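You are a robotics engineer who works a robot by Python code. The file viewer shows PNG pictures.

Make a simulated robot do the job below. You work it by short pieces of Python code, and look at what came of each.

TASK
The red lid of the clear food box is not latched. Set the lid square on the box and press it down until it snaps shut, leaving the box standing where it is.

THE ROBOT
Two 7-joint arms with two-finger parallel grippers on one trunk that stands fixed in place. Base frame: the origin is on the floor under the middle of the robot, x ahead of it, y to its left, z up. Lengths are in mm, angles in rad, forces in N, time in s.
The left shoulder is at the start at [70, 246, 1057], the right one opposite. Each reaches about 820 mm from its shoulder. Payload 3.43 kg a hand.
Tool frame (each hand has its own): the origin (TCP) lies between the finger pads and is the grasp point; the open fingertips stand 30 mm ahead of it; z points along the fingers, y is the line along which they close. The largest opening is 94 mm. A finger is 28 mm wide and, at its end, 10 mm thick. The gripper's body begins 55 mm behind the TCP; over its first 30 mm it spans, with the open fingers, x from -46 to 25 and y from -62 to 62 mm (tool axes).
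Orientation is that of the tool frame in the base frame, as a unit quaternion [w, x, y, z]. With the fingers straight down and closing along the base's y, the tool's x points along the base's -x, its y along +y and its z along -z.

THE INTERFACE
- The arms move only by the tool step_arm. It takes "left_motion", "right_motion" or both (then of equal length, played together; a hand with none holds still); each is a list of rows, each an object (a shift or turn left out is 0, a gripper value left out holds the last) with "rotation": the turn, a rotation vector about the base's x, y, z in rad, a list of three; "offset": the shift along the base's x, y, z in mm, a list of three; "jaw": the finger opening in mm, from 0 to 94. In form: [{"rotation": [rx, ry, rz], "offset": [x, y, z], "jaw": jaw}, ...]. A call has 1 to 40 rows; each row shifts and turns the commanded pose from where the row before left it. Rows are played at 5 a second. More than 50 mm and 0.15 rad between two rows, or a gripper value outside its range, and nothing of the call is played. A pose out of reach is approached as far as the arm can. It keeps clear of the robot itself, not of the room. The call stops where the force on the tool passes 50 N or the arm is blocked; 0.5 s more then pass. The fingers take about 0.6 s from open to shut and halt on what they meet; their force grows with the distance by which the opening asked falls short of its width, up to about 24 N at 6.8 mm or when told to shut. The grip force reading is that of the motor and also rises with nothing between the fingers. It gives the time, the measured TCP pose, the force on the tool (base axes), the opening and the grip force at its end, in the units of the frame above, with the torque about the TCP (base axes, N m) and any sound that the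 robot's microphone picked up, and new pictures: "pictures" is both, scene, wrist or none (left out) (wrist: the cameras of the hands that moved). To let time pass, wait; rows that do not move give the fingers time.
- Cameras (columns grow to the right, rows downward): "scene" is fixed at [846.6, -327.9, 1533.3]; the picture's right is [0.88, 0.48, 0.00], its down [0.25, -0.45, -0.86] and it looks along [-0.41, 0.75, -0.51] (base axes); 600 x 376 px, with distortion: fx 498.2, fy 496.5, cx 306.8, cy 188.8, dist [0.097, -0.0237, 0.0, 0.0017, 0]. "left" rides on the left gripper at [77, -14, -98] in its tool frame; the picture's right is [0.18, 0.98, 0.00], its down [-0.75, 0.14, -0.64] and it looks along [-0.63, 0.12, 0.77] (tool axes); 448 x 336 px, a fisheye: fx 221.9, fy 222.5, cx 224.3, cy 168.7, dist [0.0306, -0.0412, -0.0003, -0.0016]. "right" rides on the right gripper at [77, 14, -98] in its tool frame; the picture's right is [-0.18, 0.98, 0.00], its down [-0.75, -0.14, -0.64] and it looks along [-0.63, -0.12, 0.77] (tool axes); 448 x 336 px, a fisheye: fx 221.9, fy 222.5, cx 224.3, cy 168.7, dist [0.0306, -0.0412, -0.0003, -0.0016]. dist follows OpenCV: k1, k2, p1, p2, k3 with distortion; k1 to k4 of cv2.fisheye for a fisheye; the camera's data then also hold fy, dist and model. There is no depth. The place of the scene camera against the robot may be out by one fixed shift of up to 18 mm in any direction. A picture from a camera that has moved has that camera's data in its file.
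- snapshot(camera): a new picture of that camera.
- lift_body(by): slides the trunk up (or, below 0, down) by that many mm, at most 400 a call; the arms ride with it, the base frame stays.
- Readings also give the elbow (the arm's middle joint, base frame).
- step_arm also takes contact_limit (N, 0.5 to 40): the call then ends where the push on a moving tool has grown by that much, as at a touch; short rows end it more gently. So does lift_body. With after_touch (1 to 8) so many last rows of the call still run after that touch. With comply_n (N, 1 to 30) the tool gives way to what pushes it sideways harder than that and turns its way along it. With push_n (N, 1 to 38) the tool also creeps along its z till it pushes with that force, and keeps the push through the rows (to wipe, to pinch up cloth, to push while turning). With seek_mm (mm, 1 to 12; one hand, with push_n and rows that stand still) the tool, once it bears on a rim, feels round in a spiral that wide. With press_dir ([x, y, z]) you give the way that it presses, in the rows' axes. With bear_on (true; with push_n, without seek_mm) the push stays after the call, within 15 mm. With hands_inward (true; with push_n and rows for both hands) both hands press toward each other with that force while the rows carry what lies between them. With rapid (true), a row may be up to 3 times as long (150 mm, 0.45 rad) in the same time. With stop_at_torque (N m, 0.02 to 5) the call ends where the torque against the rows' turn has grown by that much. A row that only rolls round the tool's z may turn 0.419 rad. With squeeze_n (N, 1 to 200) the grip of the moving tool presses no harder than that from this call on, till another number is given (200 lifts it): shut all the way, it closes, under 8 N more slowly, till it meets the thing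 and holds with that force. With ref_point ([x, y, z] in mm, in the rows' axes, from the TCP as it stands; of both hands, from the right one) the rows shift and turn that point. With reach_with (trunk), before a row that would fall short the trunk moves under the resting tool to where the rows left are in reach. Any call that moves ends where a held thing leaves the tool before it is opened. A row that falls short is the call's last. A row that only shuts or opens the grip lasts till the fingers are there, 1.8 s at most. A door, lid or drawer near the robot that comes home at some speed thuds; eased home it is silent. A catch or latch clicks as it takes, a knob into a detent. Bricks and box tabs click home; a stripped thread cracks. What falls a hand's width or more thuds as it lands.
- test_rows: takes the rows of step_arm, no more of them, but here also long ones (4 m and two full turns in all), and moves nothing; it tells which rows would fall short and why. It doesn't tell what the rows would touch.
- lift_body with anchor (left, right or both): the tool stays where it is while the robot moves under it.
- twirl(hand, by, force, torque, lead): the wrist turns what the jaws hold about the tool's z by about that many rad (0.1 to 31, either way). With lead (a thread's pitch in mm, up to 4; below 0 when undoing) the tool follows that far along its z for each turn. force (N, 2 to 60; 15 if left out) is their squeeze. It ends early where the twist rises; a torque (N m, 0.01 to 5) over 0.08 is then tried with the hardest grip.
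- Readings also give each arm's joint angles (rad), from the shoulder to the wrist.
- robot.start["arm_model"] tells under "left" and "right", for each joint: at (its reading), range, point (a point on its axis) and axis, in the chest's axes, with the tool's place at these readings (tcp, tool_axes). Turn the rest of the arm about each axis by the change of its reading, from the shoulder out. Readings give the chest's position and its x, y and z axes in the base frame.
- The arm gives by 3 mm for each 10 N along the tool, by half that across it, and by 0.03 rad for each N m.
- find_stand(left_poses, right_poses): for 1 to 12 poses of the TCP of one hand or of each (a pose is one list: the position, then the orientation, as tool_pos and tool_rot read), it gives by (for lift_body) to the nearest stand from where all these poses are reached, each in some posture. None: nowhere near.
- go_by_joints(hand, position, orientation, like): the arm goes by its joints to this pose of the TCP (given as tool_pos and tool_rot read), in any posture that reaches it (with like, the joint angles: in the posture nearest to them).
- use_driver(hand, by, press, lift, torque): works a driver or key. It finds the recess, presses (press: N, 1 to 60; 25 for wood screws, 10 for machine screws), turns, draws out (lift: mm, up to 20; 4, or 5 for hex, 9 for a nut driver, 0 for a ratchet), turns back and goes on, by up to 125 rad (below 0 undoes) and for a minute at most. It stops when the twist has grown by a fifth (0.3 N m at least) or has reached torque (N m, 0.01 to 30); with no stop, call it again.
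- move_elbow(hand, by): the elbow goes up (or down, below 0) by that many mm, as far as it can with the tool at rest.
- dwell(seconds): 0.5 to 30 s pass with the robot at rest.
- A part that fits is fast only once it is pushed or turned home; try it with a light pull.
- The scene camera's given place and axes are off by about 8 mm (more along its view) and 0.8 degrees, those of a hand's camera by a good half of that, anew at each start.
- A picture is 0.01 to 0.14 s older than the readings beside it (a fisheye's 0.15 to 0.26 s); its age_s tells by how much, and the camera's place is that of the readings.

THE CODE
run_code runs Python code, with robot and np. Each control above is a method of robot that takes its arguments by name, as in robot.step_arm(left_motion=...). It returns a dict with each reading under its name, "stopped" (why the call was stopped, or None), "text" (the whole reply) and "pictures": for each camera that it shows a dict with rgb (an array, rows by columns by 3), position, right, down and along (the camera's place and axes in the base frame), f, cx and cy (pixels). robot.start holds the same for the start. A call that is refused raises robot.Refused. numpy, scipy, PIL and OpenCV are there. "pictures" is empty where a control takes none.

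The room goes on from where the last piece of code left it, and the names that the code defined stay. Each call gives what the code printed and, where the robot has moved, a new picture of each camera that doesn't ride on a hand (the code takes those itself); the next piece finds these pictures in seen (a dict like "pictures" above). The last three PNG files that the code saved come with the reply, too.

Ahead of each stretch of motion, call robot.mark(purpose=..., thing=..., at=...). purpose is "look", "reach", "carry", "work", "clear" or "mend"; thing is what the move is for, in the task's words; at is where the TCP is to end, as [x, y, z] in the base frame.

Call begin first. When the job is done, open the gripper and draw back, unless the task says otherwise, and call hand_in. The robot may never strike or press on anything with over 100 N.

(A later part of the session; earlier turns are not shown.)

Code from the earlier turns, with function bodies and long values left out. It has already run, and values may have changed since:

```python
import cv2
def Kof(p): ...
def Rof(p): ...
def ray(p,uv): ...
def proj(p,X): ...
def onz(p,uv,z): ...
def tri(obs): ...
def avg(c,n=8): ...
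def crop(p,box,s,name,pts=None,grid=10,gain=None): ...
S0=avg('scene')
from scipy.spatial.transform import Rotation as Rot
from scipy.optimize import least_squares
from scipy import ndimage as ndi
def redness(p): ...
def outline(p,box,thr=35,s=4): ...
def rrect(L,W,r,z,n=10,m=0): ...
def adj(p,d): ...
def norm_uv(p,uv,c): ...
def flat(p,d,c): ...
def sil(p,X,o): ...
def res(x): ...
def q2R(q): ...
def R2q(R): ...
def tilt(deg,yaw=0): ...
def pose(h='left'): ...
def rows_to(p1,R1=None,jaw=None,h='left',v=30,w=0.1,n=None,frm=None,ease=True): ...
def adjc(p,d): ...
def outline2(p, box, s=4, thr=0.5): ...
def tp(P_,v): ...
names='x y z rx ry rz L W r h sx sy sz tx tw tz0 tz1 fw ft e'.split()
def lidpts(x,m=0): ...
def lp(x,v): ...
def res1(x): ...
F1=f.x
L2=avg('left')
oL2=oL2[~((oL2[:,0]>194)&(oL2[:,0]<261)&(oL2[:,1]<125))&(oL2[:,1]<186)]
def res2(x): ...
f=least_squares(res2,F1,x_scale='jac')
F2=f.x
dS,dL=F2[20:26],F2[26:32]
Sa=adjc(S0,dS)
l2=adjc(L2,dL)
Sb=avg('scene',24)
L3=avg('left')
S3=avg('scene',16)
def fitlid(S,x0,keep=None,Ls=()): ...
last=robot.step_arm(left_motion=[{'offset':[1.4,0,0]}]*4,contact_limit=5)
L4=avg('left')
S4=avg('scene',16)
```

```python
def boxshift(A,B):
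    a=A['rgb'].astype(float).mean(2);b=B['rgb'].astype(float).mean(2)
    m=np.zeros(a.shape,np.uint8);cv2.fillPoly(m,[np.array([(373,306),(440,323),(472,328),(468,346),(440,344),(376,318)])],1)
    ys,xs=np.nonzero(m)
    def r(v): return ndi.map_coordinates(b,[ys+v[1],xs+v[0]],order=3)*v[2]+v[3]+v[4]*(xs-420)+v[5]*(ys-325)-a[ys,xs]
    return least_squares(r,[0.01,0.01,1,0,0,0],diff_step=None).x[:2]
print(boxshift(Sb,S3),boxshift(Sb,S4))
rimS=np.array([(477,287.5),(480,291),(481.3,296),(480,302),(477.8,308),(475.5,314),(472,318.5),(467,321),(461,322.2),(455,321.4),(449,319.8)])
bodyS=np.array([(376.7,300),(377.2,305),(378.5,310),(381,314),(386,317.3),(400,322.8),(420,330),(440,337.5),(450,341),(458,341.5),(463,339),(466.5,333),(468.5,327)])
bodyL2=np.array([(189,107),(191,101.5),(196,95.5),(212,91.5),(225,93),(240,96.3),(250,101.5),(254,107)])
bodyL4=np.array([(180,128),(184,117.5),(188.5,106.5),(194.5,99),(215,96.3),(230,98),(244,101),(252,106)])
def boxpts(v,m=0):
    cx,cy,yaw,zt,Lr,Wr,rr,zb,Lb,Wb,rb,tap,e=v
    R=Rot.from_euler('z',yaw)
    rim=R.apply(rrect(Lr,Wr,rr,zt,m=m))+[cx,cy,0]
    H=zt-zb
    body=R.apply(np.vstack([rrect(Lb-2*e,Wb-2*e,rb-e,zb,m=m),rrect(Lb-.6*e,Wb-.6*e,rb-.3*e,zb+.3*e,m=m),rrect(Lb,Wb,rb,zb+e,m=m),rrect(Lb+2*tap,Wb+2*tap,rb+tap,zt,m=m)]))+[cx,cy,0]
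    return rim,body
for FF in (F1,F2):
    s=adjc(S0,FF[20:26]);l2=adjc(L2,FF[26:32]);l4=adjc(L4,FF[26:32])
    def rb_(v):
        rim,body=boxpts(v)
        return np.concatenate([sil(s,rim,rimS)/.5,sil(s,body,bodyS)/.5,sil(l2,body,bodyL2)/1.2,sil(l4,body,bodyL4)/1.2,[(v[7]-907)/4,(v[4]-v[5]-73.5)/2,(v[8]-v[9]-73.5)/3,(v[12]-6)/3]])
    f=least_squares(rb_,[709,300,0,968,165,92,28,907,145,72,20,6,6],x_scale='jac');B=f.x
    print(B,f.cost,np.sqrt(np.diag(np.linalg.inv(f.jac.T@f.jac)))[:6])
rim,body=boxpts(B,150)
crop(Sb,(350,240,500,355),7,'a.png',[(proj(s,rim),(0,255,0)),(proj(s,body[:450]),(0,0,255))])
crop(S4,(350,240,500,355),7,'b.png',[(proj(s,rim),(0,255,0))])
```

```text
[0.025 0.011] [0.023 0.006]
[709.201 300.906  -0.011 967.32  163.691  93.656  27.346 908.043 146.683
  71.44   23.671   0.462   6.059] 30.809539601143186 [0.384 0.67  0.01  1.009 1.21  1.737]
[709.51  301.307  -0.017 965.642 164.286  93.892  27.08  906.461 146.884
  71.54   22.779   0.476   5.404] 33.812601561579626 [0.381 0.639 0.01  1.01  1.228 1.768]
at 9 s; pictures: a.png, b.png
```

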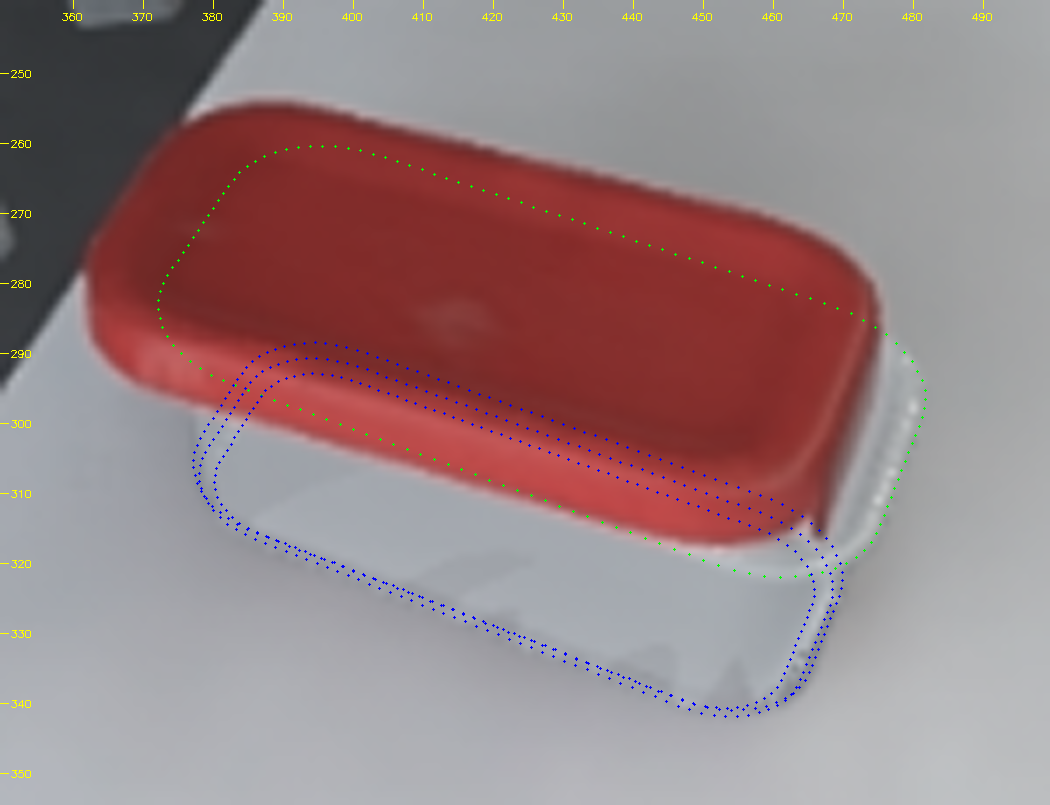

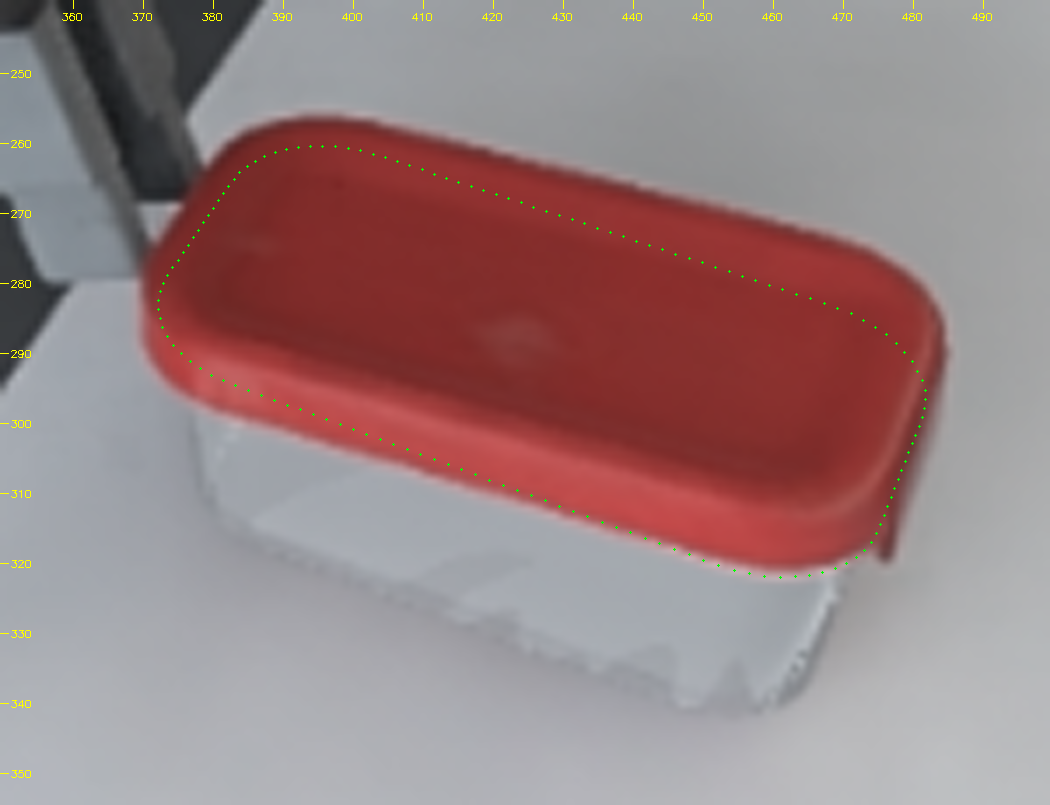

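```python
robot.mark(purpose='work',thing='red lid',at=[600.8,300,987.5])
last=robot.step_arm(left_motion=[{'offset':[0.7,-0.3,0]}]*3,contact_limit=5)
print(last['text'])
L5=avg('left');S5=avg('scene',16);pL5=pose()
print(fitlid(S5,F2),boxshift(Sb,S5))
crop(L5,(130,60,320,210),5,'a.png')
crop(S5,(330,230,500,355),6,'b.png')
```

```text
time_s: 10.0
left_tool_pos: [600.5, 298.6, 989.2]
left_tool_rot: [0.217, -0.001, 0.976, 0.001]
left_ft_force: [0.3, 1.1, 0.2]
left_wrist_torque: [-0.01, -0.04, 0.0]
left_gripper_width: 21.9
left_finger_force: 0.1
left_joint angles: [1.227, 0.885, 2.32, 1.669, 0.398, 2.101, 2.997]
left_elbow: [264.4, 457.0, 1010.1]
right_tool_pos: [424.3, 12.5, 1209.5]
right_tool_rot: [0.0, 0.001, 1.0, 0.0]
right_ft_force: [0.5, 1.1, -0.1]
right_wrist_torque: [0.0, -0.03, 0.01]
right_gripper_width: 94.0
right_finger_force: 0.1
right_joint angles: [2.353, 0.134, 1.55, 1.152, 1.281, 2.513, -2.991]
right_elbow: [277.6, -256.7, 1262.1]
left joints allow a turn about the tool's z of: [6.283, -0.175]
trunk travel left (down, up): [-637.0, 203.0]
chest position: [1.2, 0.4, 1057.9]
chest axes: [[1.0, 0.0, -0.0001], [0.0, 1.0, -0.0001], [0.0001, 0.0001, 1.0]]
(array([710.502, 302.761, 973.869,  -0.006,   0.001,   0.008]), np.float64(5.841382011915963)) [0.045 0.271]
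at 10 s; pictures: scene, a.png, b.png
```

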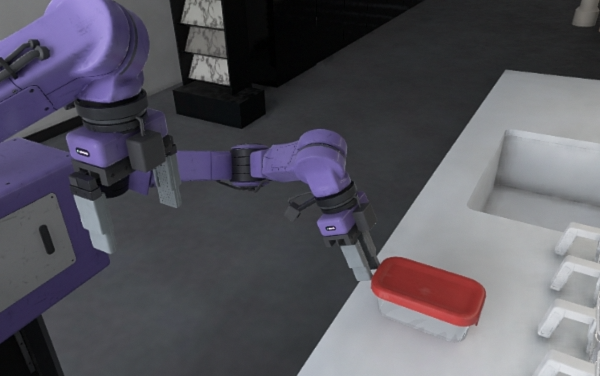

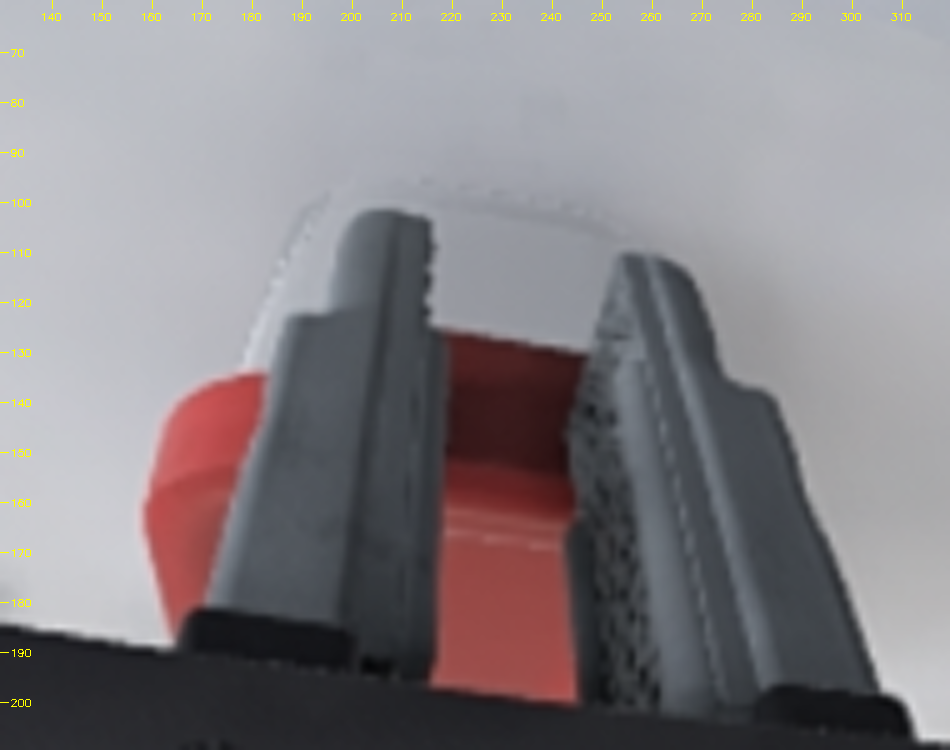

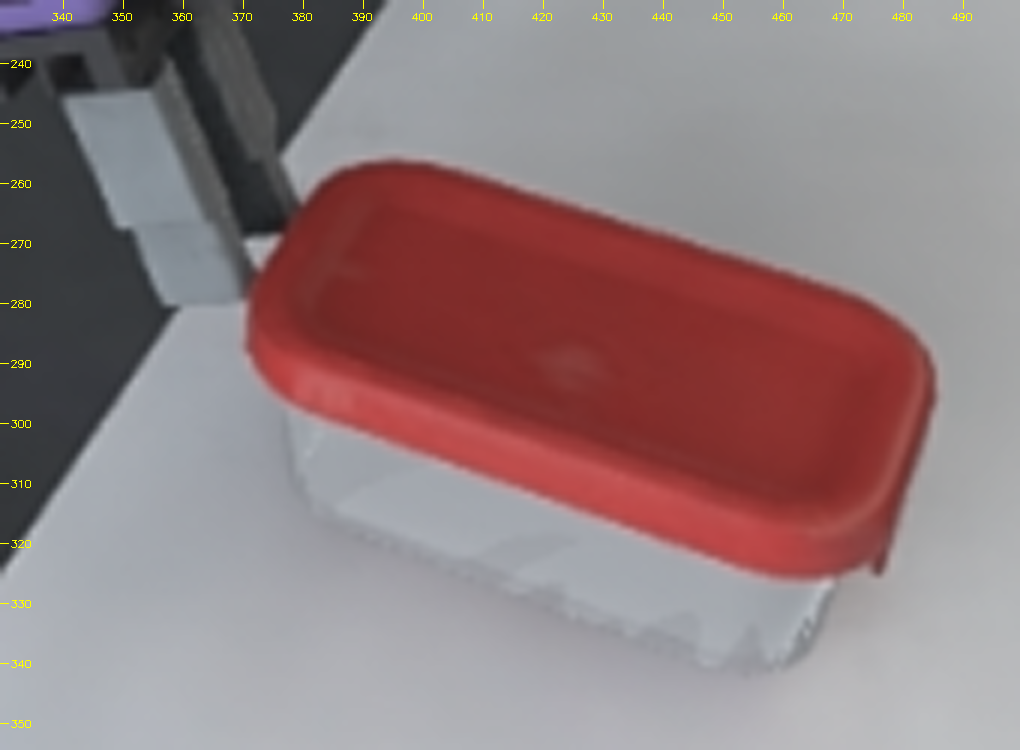

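```python
from scipy.interpolate import CubicSpline
def curve(pts,R1,n,jaw=None):
    p0,R0_=pose();W=np.vstack([p0,pts]).astype(float)
    s=np.r_[0,np.cumsum(np.sqrt(np.linalg.norm(np.diff(W,axis=0),axis=1)))];s/=s[-1]
    t=np.linspace(0,1,n+1);t=.5*t+.5*(3*t**2-2*t**3);Q=CubicSpline(s,W,bc_type='natural')(t)
    rv=(R1*R0_.inv()).as_rotvec()
    rows=[{'offset':d.tolist(),'rotation':(rv*k).tolist()} for d,k in zip(np.diff(Q,axis=0),np.diff(t))]
    if jaw is not None:
        for r in rows:r['jaw']=jaw
    return rows,Q
rows,Q=curve([[598,299,1006],[608,300,1024],[655,300.5,1031],[702,301,1025],[712,301,1011]],tilt(20),12)
print(Q.round(1))
t=robot.test_rows(left_motion=rows+[{'offset':[2,0,-22]}])['text'];print(t)
if 'every row' in t:
    robot.mark(purpose='reach',thing='red lid',at=[712,301,1011])
    last=robot.step_arm(left_motion=rows)
    print(last['left_tool_pos'],last['left_ft_force'],last['stopped'])
    L6=avg('left');S6=avg('scene',16);pL6=pose()
    robot.mark(purpose='work',thing='red lid',at=[713,301,1000])
    last=robot.step_arm(left_motion=[{'offset':[0,0,-2]}]*2+[{'offset':[0.12,0,-1]}]*20,contact_limit=34)
    print(last['text'])
    L7=avg('left');S7=avg('scene',16);pL7=pose()
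    crop(S6,(350,220,500,355),6,'a.png');crop(S7,(350,220,500,355),6,'b.png');crop(L7,(0,0,448,336),2,'c.png',grid=0)
```

```text
[[ 600.5  298.6  989.2]
 [ 599.1  298.7  994.6]
 [ 598.   298.9 1002.1]
 [ 599.   299.3 1011.6]
 [ 604.9  299.8 1021.5]
 [ 617.8  300.2 1028.1]
 [ 637.   300.4 1030.7]
 [ 659.   300.5 1031. ]
 [ 679.9  300.7 1030.3]
 [ 696.   300.9 1027.6]
 [ 705.4  301.  1022.4]
 [ 709.7  301.  1016.2]
 [ 712.   301.  1011. ]]
every row is in reach
[713.2, 301.9, 1009.2] [-0.2, 0.3, 0.6] None
time_s: 17.6
left_tool_pos: [711.3, 301.2, 1005.7]
left_tool_rot: [0.183, 0.001, 0.983, 0.0]
left_ft_force: [3.3, 3.4, 34.7]
left_wrist_torque: [0.12, -0.01, 0.03]
left_gripper_width: 22.3
left_finger_force: 0.4
left_joint angles: [1.518, 0.48, 2.19, 0.852, 0.372, 1.984, 2.73]
left_elbow: [338.3, 357.8, 1061.8]
right_tool_pos: [420.5, 10.6, 1211.7]
right_tool_rot: [0.002, 0.0, 1.0, 0.0]
right_ft_force: [-0.5, 0.1, -0.8]
right_wrist_torque: [0.0, -0.01, -0.01]
right_gripper_width: 94.0
right_finger_force: 0.0
right_joint angles: [2.351, 0.134, 1.552, 1.154, 1.281, 2.513, -2.99]
right_elbow: [277.6, -256.7, 1262.1]
left joints allow a turn about the tool's z of: [5.934, -0.349]
trunk travel left (down, up): [-637.0, 203.0]
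chest position: [-3.3, -0.9, 1057.4]
chest axes: [[1.0, -0.0001, 0.0043], [0.0001, 1.0, 0.0015], [-0.0043, -0.0015, 1.0]]
heard: snap
at 18 s; pictures: scene, a.png, b.png, c.png
```

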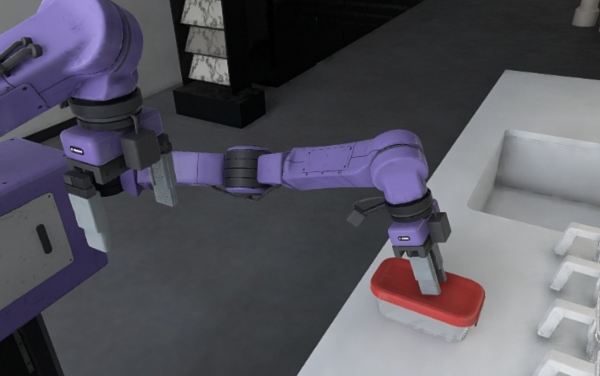

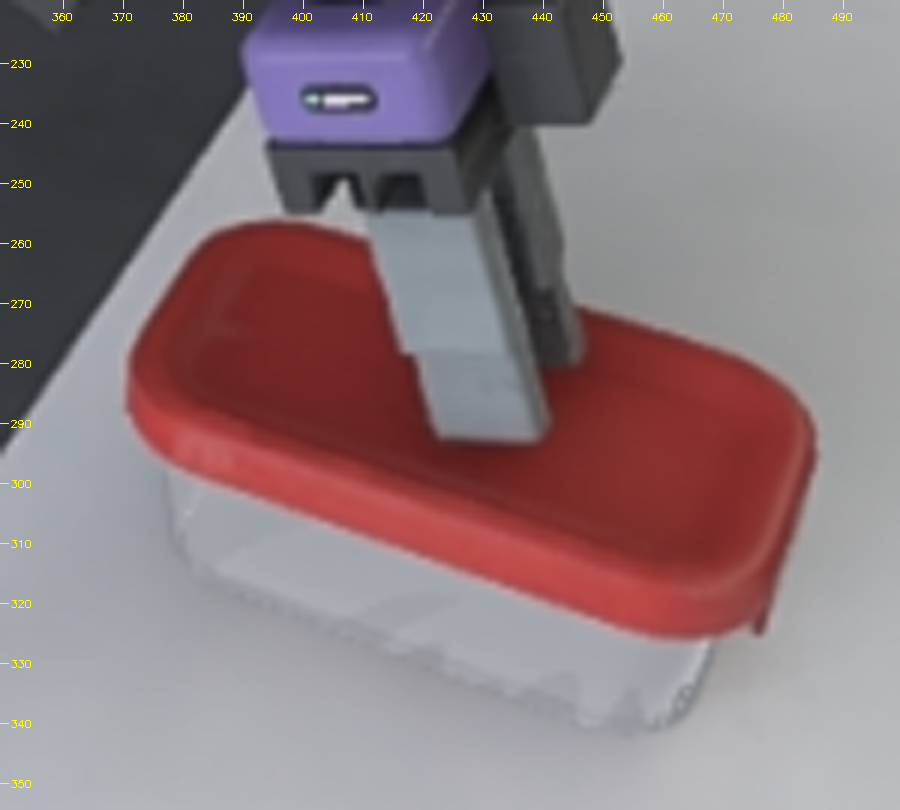

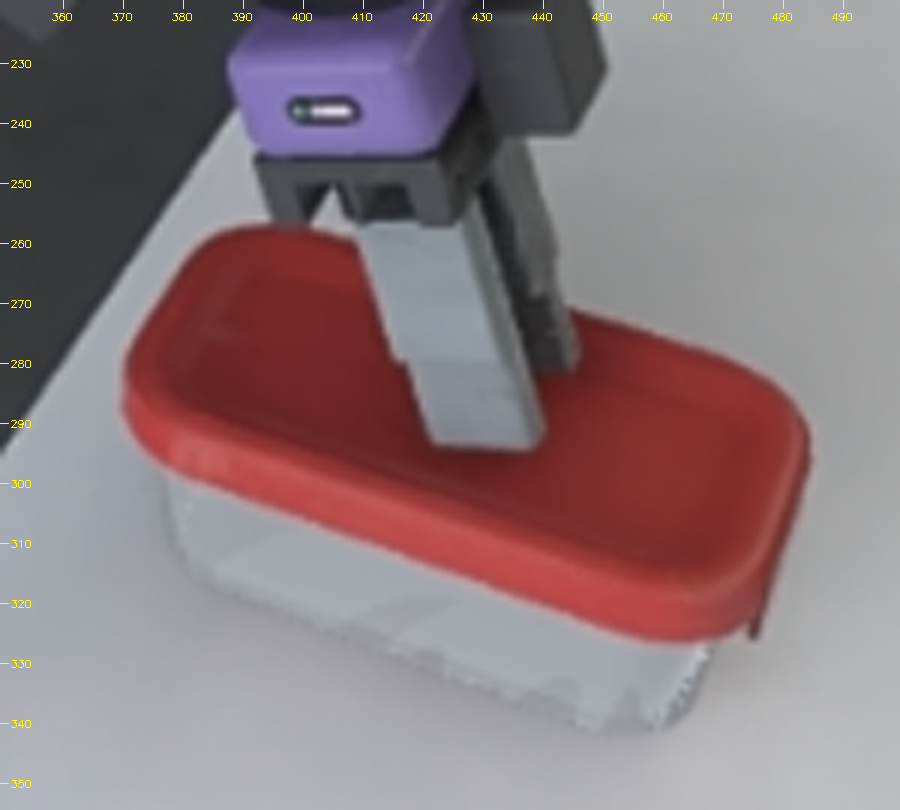

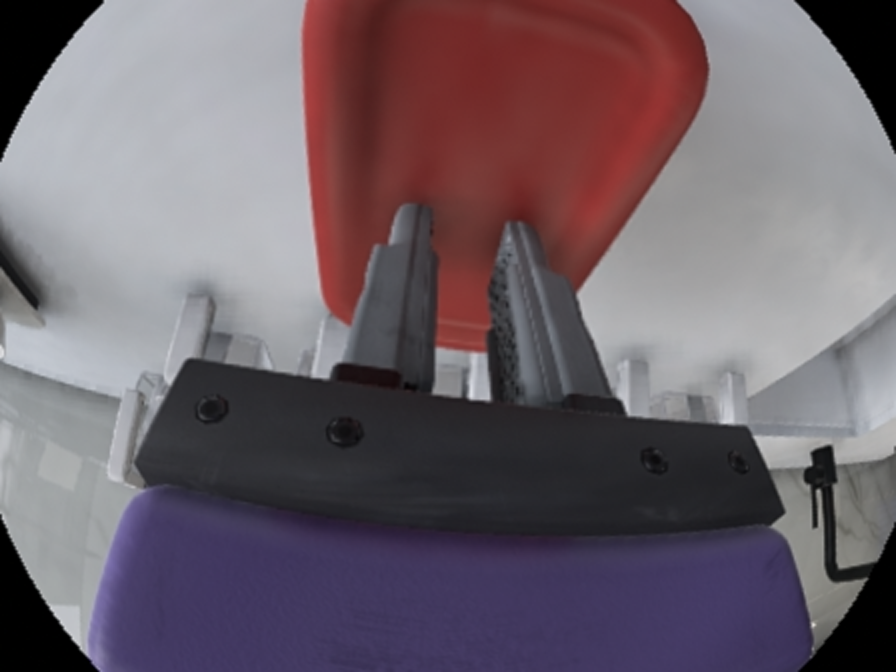

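```python
robot.mark(purpose='clear',thing='red lid',at=[704,301,1045])
last=robot.step_arm(left_motion=[{'offset':[-k*.15,0,k]} for k in (6,12,16,14,7)])
print(last['text'])
S8=avg('scene',16);L8=avg('left');pL8=pose()
keep=lambda o:(o[:,0]<388)|(o[:,0]>452)|(o[:,1]>300)
for S in (S5,S6,S7,S8): print(fitlid(S,F2,keep),boxshift(Sb,S))
def shift(A,B_,box):
    a=A['rgb'][...,1].astype(float);b=B_['rgb'][...,1].astype(float)
    ys,xs=np.mgrid[box[1]:box[3],box[0]:box[2]];ys=ys.ravel();xs=xs.ravel()
    return least_squares(lambda v:ndi.map_coordinates(b,[ys+v[1],xs+v[0]],order=3)*v[2]+v[3]-a[ys,xs],[.01,.01,1,0]).x[:2]
for S in (S6,S7,S8): print('near',shift(S5,S,(372,288,395,305)),'far',shift(S5,S,(455,305,485,330)),shift(S5,S,(462,274,490,300)))
crop(S8,(350,220,500,355),6,'a.png');crop(L8,(0,0,448,336),2,'c.png',grid=0)
```

```text
time_s: 19.2
left_tool_pos: [706.1, 301.0, 1040.7]
left_tool_rot: [0.172, 0.001, 0.985, -0.003]
left_ft_force: [0.2, 0.5, 0.5]
left_wrist_torque: [0.01, -0.02, -0.03]
left_gripper_width: 21.8
left_finger_force: 0.0
left_joint angles: [1.616, 0.468, 2.145, 0.813, 0.377, 2.075, 2.677]
left_elbow: [339.3, 353.7, 1083.9]
right_tool_pos: [424.5, 13.3, 1209.9]
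right_tool_rot: [0.0, 0.0, 1.0, 0.0]
right_ft_force: [-0.4, 0.6, 0.0]
right_wrist_torque: [0.0, 0.02, 0.03]
right_gripper_width: 94.0
right_finger_force: 0.1
right_joint angles: [2.353, 0.133, 1.55, 1.15, 1.281, 2.515, -2.993]
right_elbow: [276.1, -256.3, 1264.3]
left joints allow a turn about the tool's z of: [5.76, -0.524]
trunk travel left (down, up): [-637.0, 203.0]
chest position: [-0.6, 0.3, 1057.4]
chest axes: [[1.0, 0.0, -0.0001], [0.0, 1.0, -0.0002], [0.0001, 0.0002, 1.0]]
(array([710.511, 302.765, 973.877,  -0.006,   0.003,   0.009]), np.float64(5.569062677382424)) [0.045 0.271]
(array([710.625, 303.635, 973.069,  -0.006,   0.004,   0.011]), np.float64(4.755821679865299)) [0.13  0.329]
(array([709.615, 303.359, 971.41 ,  -0.005,   0.004,   0.01 ]), np.float64(4.1203806289581655)) [-0.276  0.632]
(array([709.521, 303.38 , 971.593,  -0.005,   0.004,   0.011]), np.float64(4.367217667588846)) [-0.456  0.601]
near [0.127 0.035] far [0.087 0.019] [0.09  0.029]
near [-0.472  0.747] far [-0.721  0.671] [-0.776  0.661]
near [-0.53   0.658] far [-0.762  0.555] [-0.824  0.564]
at 19 s; pictures: scene, a.png, c.png
```

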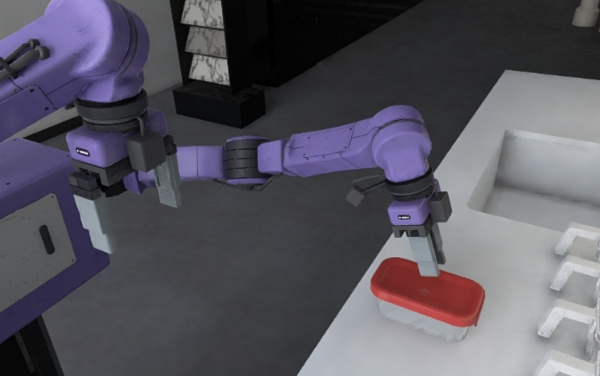

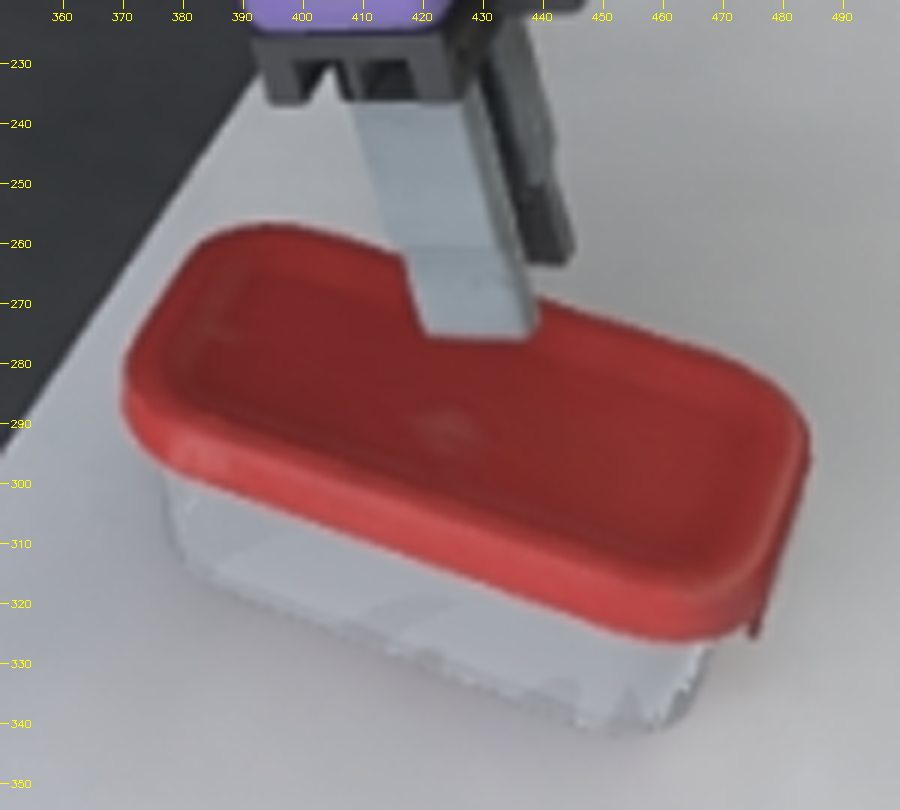

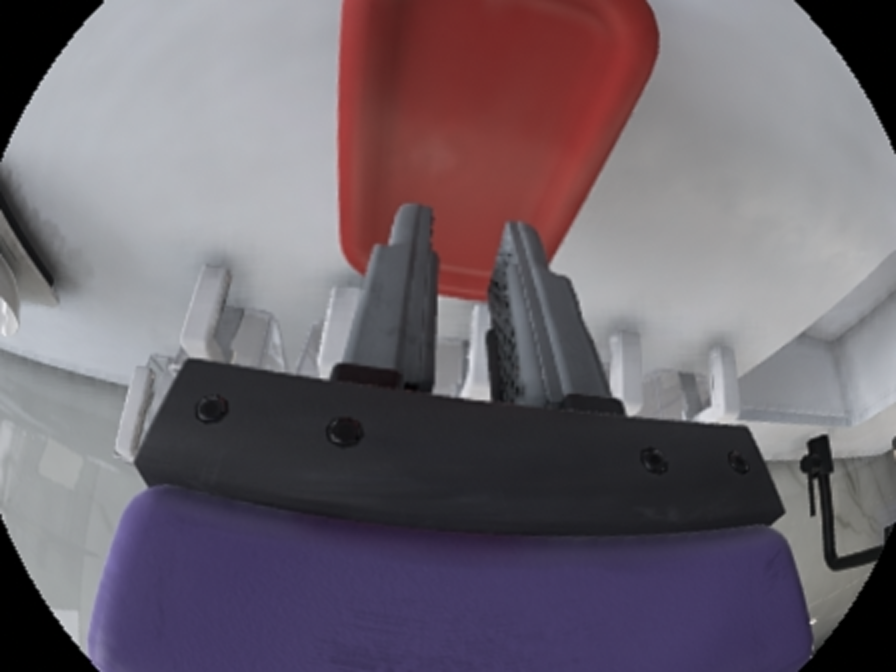

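```python
def prof(S,a,b,ch=1,w=5):
    a=np.array(a,float);b=np.array(b,float);d=(b-a)/np.linalg.norm(b-a);n=np.array([-d[1],d[0]])
    t=np.linspace(0,1,60)[:,None,None];s=np.arange(-w,w+.01,.1)[None,:,None]
    Q=a+(b-a)*t+n*s
    return ndi.map_coordinates(S['rgb'].astype(float).mean(2),[Q[...,1],Q[...,0]],order=3).mean(0),n
def eshift(A,B_,a,b):
    p,n=prof(A,a,b);q,_=prof(B_,a,b);s=np.arange(-5,5.01,.1);m=abs(s)<3.2
    f=least_squares(lambda v:(np.interp(s+v[0],s,q)*v[1]+v[2]+v[3]*s-p)[m],[.03,1,0,0]);return round(f.x[0],2),n.round(2)
E={'box left':((377,303),(379,311)),'box bot1':((385,317),(402,323.5)),'box bot2':((402,323.5),(420,330)),'box bot3':((422,331),(442,338)),'box bot4':((448,341),(460,341.5)),'box right':((463,339),(467.5,330)),
 'lid bot near':((382,299),(400,305)),'lid bot far':((435,318),(455,324.5)),'lid top near':((400,257),(408,259)),'lid top far':((452,273),(470,279)),'lid left':((373,275),(381,262)),'lid right':((479,314),(484,299))}
for k,(a,b) in E.items():print(k,eshift(S6,S7,a,b),eshift(S6,S8,a,b)[0])
s=adjc(S0,dS);c=np.array([710,265,930.]);print([(proj(s,c+e)-proj(s,c))[0] for e in np.eye(3)])
crop(S6,(360,280,500,350),8,'a.png',gain=(120,210));crop(S8,(360,280,500,350),8,'b.png',gain=(120,210))
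```

```text
box left (np.float64(0.5), array([-0.97,  0.24])) 0.54
box bot1 (np.float64(0.8), array([-0.36,  0.93])) 1.1
box bot2 (np.float64(0.26), array([-0.34,  0.94])) 0.12
box bot3 (np.float64(0.31), array([-0.33,  0.94])) 0.28
box bot4 (np.float64(0.24), array([-0.04,  1.  ])) -0.01
box right (np.float64(-0.27), array([0.89, 0.45])) -0.44
lid bot near (np.float64(0.85), array([-0.32,  0.95])) 0.78
lid bot far (np.float64(0.94), array([-0.31,  0.95])) 0.89
lid top near (np.float64(0.67), array([-0.24,  0.97])) 0.51
lid top far (np.float64(0.87), array([-0.32,  0.95])) 0.78
lid left (np.float64(-0.18), array([0.85, 0.52])) -0.29
lid right (np.float64(-0.61), array([0.95, 0.32])) -0.66
[array([0.613, 0.228]), array([ 0.199, -0.407]), array([ 0.058, -0.456])]
at 19 s; pictures: a.png, b.png
```

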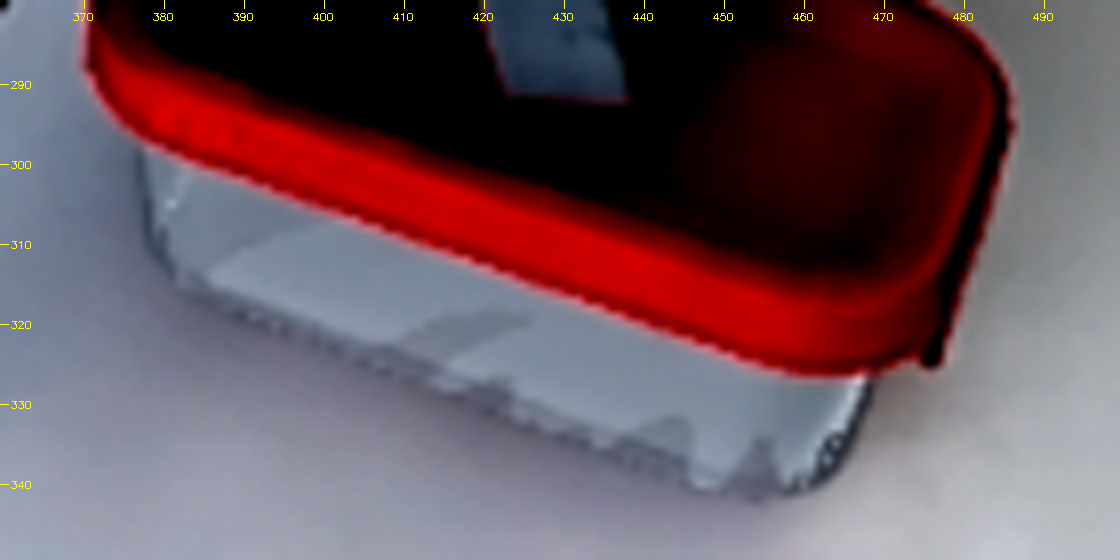

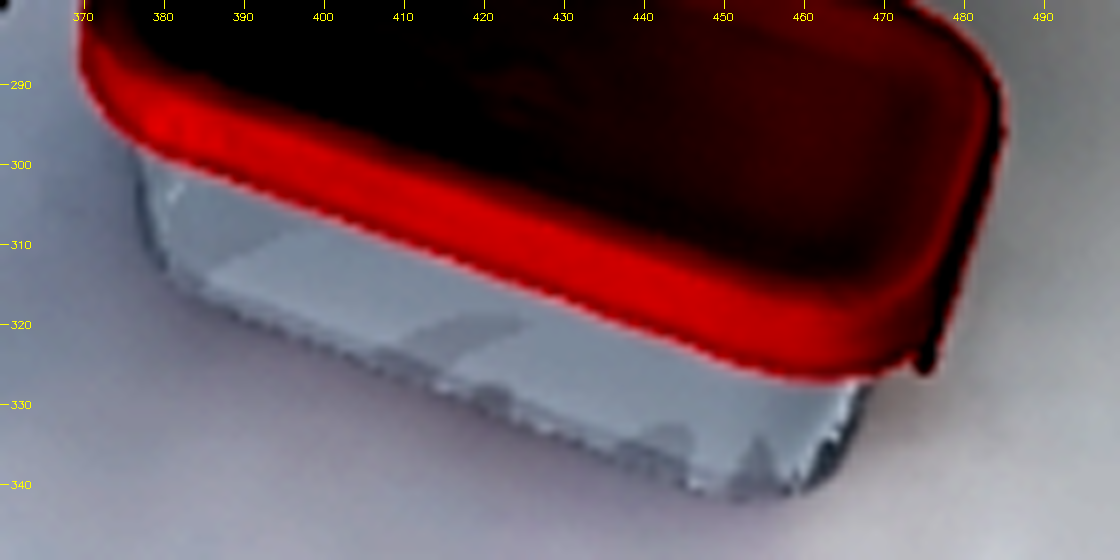

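```python
rows,Q=curve([[742,301,1032],[757,301,1011]],tilt(29),6)
t=robot.test_rows(left_motion=rows+[{'offset':[4,0,-24]}])['text'];print(t)
if 'every row' in t:
    robot.mark(purpose='reach',thing='red lid',at=[757,301,1011])
    last=robot.step_arm(left_motion=rows)
    print(last['left_tool_pos'],last['left_ft_force'],last['stopped'])
    robot.mark(purpose='work',thing='red lid',at=[757,301,1005])
    last=robot.step_arm(left_motion=[{'offset':[0,0,-2]}]*2+[{'offset':[0.3,0,-1.5]}]*14,contact_limit=33)
    print(last['text'])
    S9=avg('scene',16)
    print('near',shift(S8,S9,(372,288,395,305)),'far',shift(S8,S9,(455,312,485,330)),boxshift(S8,S9))
    crop(S9,(350,220,500,355),6,'a.png')
```

```text
every row is in reach
[757.6, 299.4, 1010.4] [-0.6, 0.1, 0.4] None
time_s: 24.3
left_tool_pos: [756.6, 301.1, 1006.5]
left_tool_rot: [0.263, 0.001, 0.965, 0.002]
left_ft_force: [1.2, 4.8, 31.3]
left_wrist_torque: [0.1, -0.14, 0.02]
left_gripper_width: 22.1
left_finger_force: 0.1
left_joint angles: [1.522, 0.38, 2.257, 0.681, 0.393, 1.695, 2.787]
left_elbow: [349.9, 330.9, 1064.5]
right_tool_pos: [419.5, 13.5, 1211.5]
right_tool_rot: [0.003, 0.0, 1.0, 0.002]
right_ft_force: [-0.1, 0.5, 0.2]
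right_wrist_torque: [0.01, 0.02, 0.02]
right_gripper_width: 94.0
right_finger_force: 0.0
right_joint angles: [2.351, 0.134, 1.552, 1.154, 1.281, 2.513, -2.99]
right_elbow: [278.1, -256.9, 1262.7]
left joints allow a turn about the tool's z of: [5.934, -0.175]
trunk travel left (down, up): [-637.0, 203.0]
chest position: [-4.9, -0.4, 1058.0]
chest axes: [[1.0, 0.0002, 0.0047], [-0.0002, 1.0, 0.0011], [-0.0047, -0.0011, 1.0]]
near [-0.224  0.049] far [-0.307  0.358] [-0.323  0.28 ]
at 24 s; pictures: scene, a.png
```

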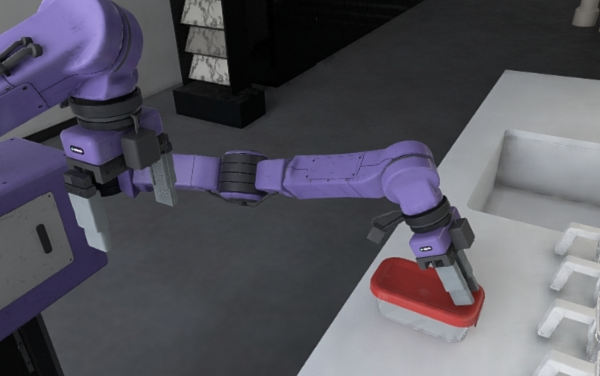

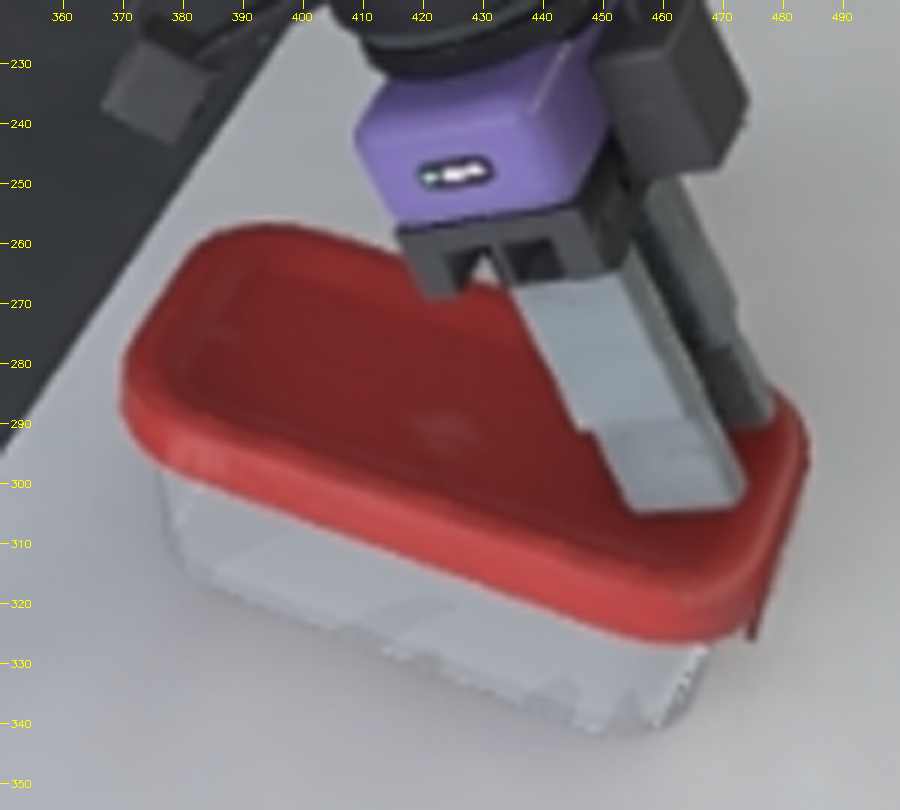

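```python
def curve2(p0,R0_,pts,R1,n,jaw=None):
    W=np.vstack([p0,pts]).astype(float)
    s=np.r_[0,np.cumsum(np.sqrt(np.linalg.norm(np.diff(W,axis=0),axis=1)))];s/=s[-1]
    t=np.linspace(0,1,n+1);t=.5*t+.5*(3*t**2-2*t**3);Q=CubicSpline(s,W,bc_type='natural')(t)
    u=np.clip((t-s[1])/(1-s[1]),0,1)
    rv=(R1*R0_.inv()).as_rotvec()
    rows=[{'offset':d.tolist(),'rotation':(rv*k).tolist()} for d,k in zip(np.diff(Q,axis=0),np.diff(u))]
    if jaw is not None:
        for r,k in zip(rows,u):
            if k>0:r['jaw']=jaw
    return rows,Q
rows,Q=curve2([761.2,300.5,986],tilt(29),[[756,301,1012],[735,301,1026],[682,301,1025],[660,301,1011]],tilt(24),12)
print(Q.round(1))
robot.mark(purpose='reach',thing='red lid',at=[660,301,1011])
last=robot.step_arm(left_motion=rows)
print(last['left_tool_pos'],last['left_ft_force'],last['stopped'],last.get('heard'))
robot.mark(purpose='work',thing='red lid',at=[660,301,1005])
last=robot.step_arm(left_motion=[{'offset':[0,0,-2]}]*2+[{'offset':[0.35,0.08,-1.5]}]*13,contact_limit=33)
print(last['text'])
S10=avg('scene',16)
print('near',shift(S8,S10,(372,292,395,305)),'far',shift(S8,S10,(455,312,485,330)),boxshift(S8,S10))
crop(S10,(350,220,500,355),6,'a.png')
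```

```text
[[ 761.2  300.5  986. ]
 [ 760.7  300.6  992.4]
 [ 759.7  300.8 1000.6]
 [ 757.2  301.  1009.6]
 [ 751.7  301.  1017.6]
 [ 742.1  301.  1023.7]
 [ 727.5  301.  1027.5]
 [ 709.8  301.  1028.7]
 [ 692.5  301.  1027.4]
 [ 679.   301.  1023.9]
 [ 670.1  301.  1019.3]
 [ 664.1  301.  1014.7]
 [ 660.   301.  1011. ]]
[659.7, 302.0, 1011.3] [0.0, -0.4, -1.0] None None
time_s: 30.3
left_tool_pos: [659.6, 301.4, 1005.6]
left_tool_rot: [0.218, 0.0, 0.976, 0.001]
left_ft_force: [-1.1, 1.1, 28.1]
left_wrist_torque: [-0.02, 0.04, -0.03]
left_gripper_width: 22.3
left_finger_force: 0.0
left_joint angles: [1.396, 0.726, 2.204, 1.321, 0.426, 2.007, 2.909]
left_elbow: [301.8, 421.2, 1036.9]
right_tool_pos: [419.0, 10.9, 1211.6]
right_tool_rot: [0.002, -0.001, 1.0, 0.001]
right_ft_force: [-0.6, 0.5, 0.6]
right_wrist_torque: [0.01, -0.02, 0.03]
right_gripper_width: 94.0
right_finger_force: 0.0
right_joint angles: [2.353, 0.136, 1.552, 1.154, 1.281, 2.513, -2.99]
right_elbow: [278.1, -256.9, 1262.7]
left joints allow a turn about the tool's z of: [6.109, -0.349]
trunk travel left (down, up): [-637.0, 203.0]
chest position: [-4.2, -1.4, 1057.3]
chest axes: [[1.0, 0.0001, 0.0041], [-0.0001, 1.0, 0.0016], [-0.0041, -0.0016, 1.0]]
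near [-0.559  0.173] far [-0.556  0.105] [-0.483  0.277]
at 30 s; pictures: scene, a.png
```

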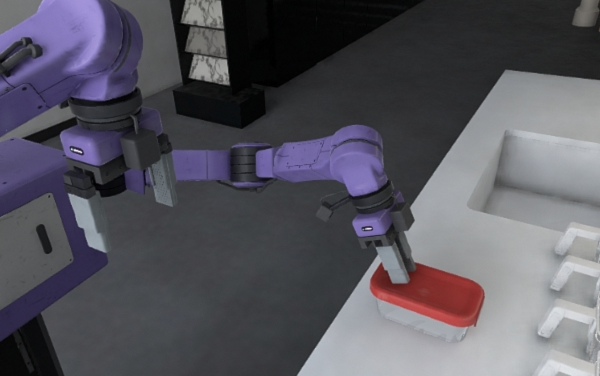

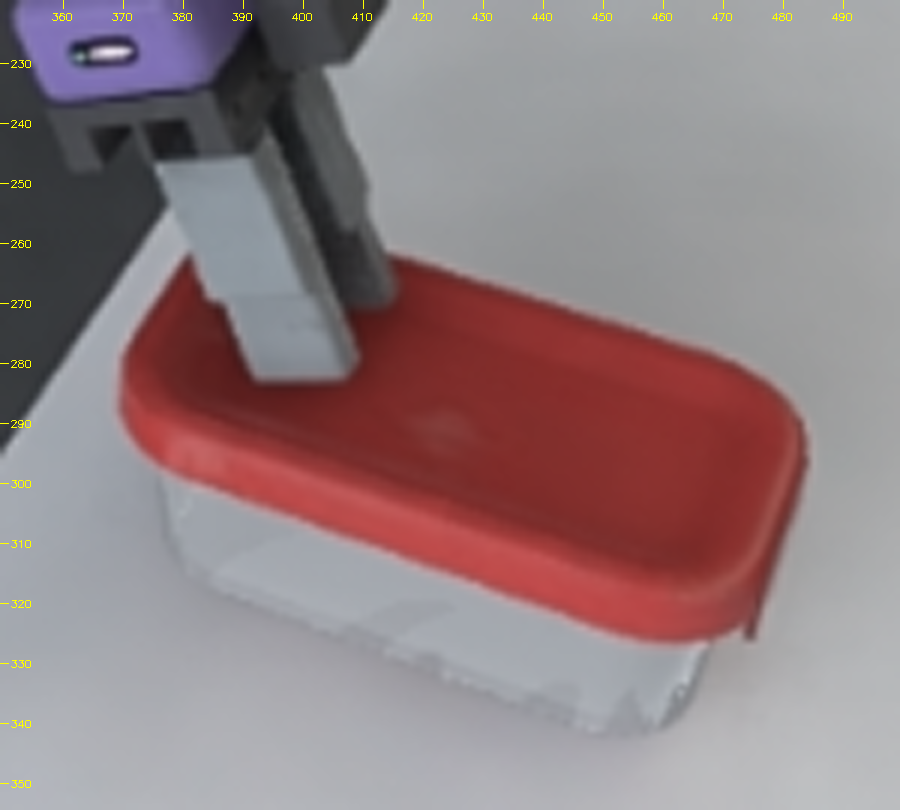

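```python
rows,Q=curve2([664.5,302,987.5],tilt(24),[[657,301,1018],[620,303,1065],[545,308,1115]],tilt(24),12,jaw=94)
robot.mark(purpose='clear',thing='red lid',at=[545,308,1115])
last=robot.step_arm(left_motion=rows)
print(last['text'])
S11=avg('scene',16);L11=avg('left')
print(fitlid(S11,F2),boxshift(Sb,S11))
crop(S11,(350,235,500,355),6,'a.png');crop(L11,(0,0,448,336),2,'b.png',grid=0)
```

```text
time_s: 33.3
left_tool_pos: [545.4, 307.4, 1114.4]
left_tool_rot: [0.209, 0.0, 0.978, 0.002]
left_ft_force: [-0.1, 0.1, -0.2]
left_wrist_torque: [0.01, 0.01, -0.02]
left_gripper_width: 93.7
left_finger_force: 0.1
left_joint angles: [1.644, 0.969, 2.152, 1.672, 0.49, 2.396, 2.852]
left_elbow: [256.6, 467.6, 1089.2]
right_tool_pos: [423.4, 14.8, 1208.8]
right_tool_rot: [0.0, 0.0, 1.0, -0.001]
right_ft_force: [0.6, -0.6, 0.1]
right_wrist_torque: [0.04, 0.0, -0.01]
right_gripper_width: 94.0
right_finger_force: 0.0
right_joint angles: [2.353, 0.134, 1.55, 1.152, 1.281, 2.515, -2.993]
right_elbow: [278.1, -256.9, 1262.7]
left joints allow a turn about the tool's z of: [6.109, -0.524]
trunk travel left (down, up): [-637.0, 203.0]
chest position: [0.9, 0.3, 1057.4]
chest axes: [[1.0, 0.0, -0.0002], [0.0, 1.0, -0.0002], [0.0002, 0.0002, 1.0]]
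(array([709.024, 302.738, 971.582,  -0.004,   0.004,   0.007]), np.float64(4.653192508943126)) [-0.789  0.924]
at 33 s; pictures: scene, a.png, b.png
```

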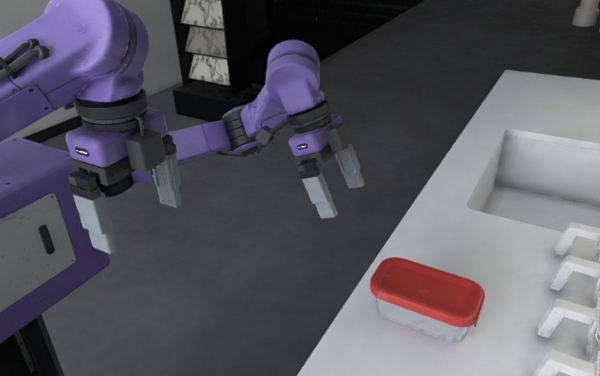

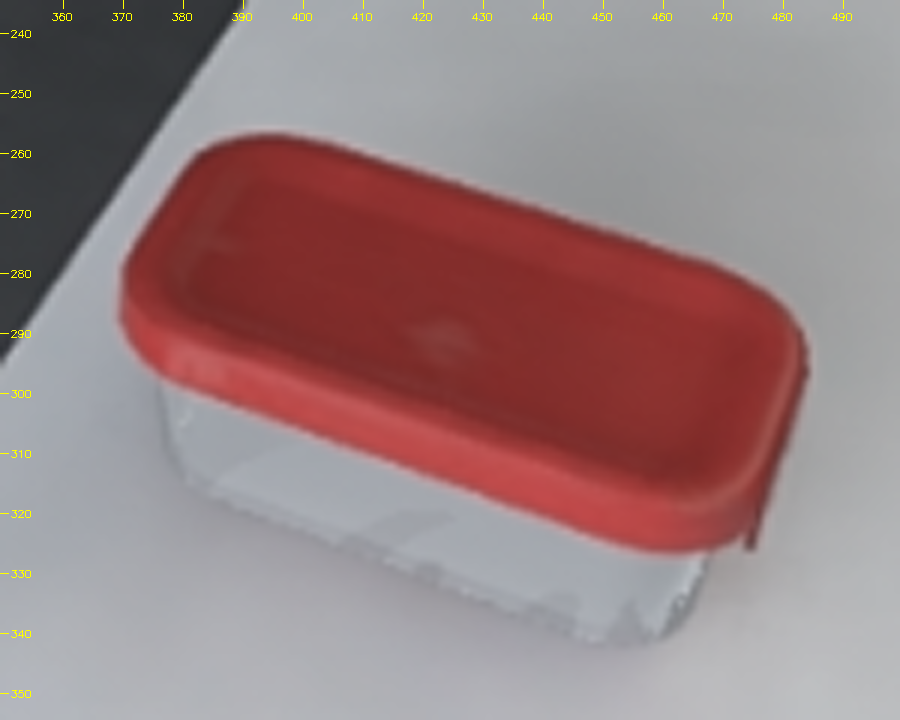

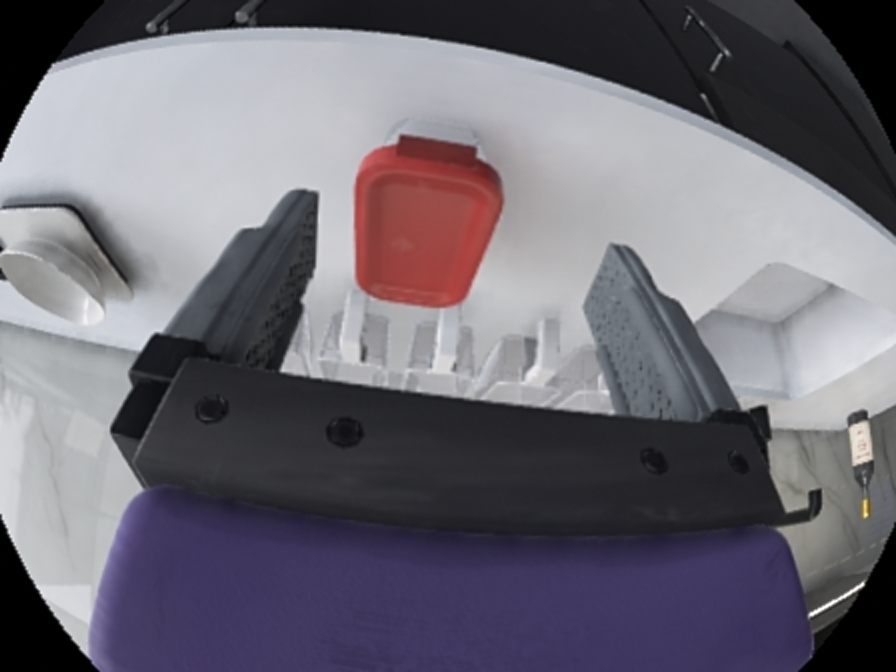

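Request:
hand_in()

```text
Handed in.
```

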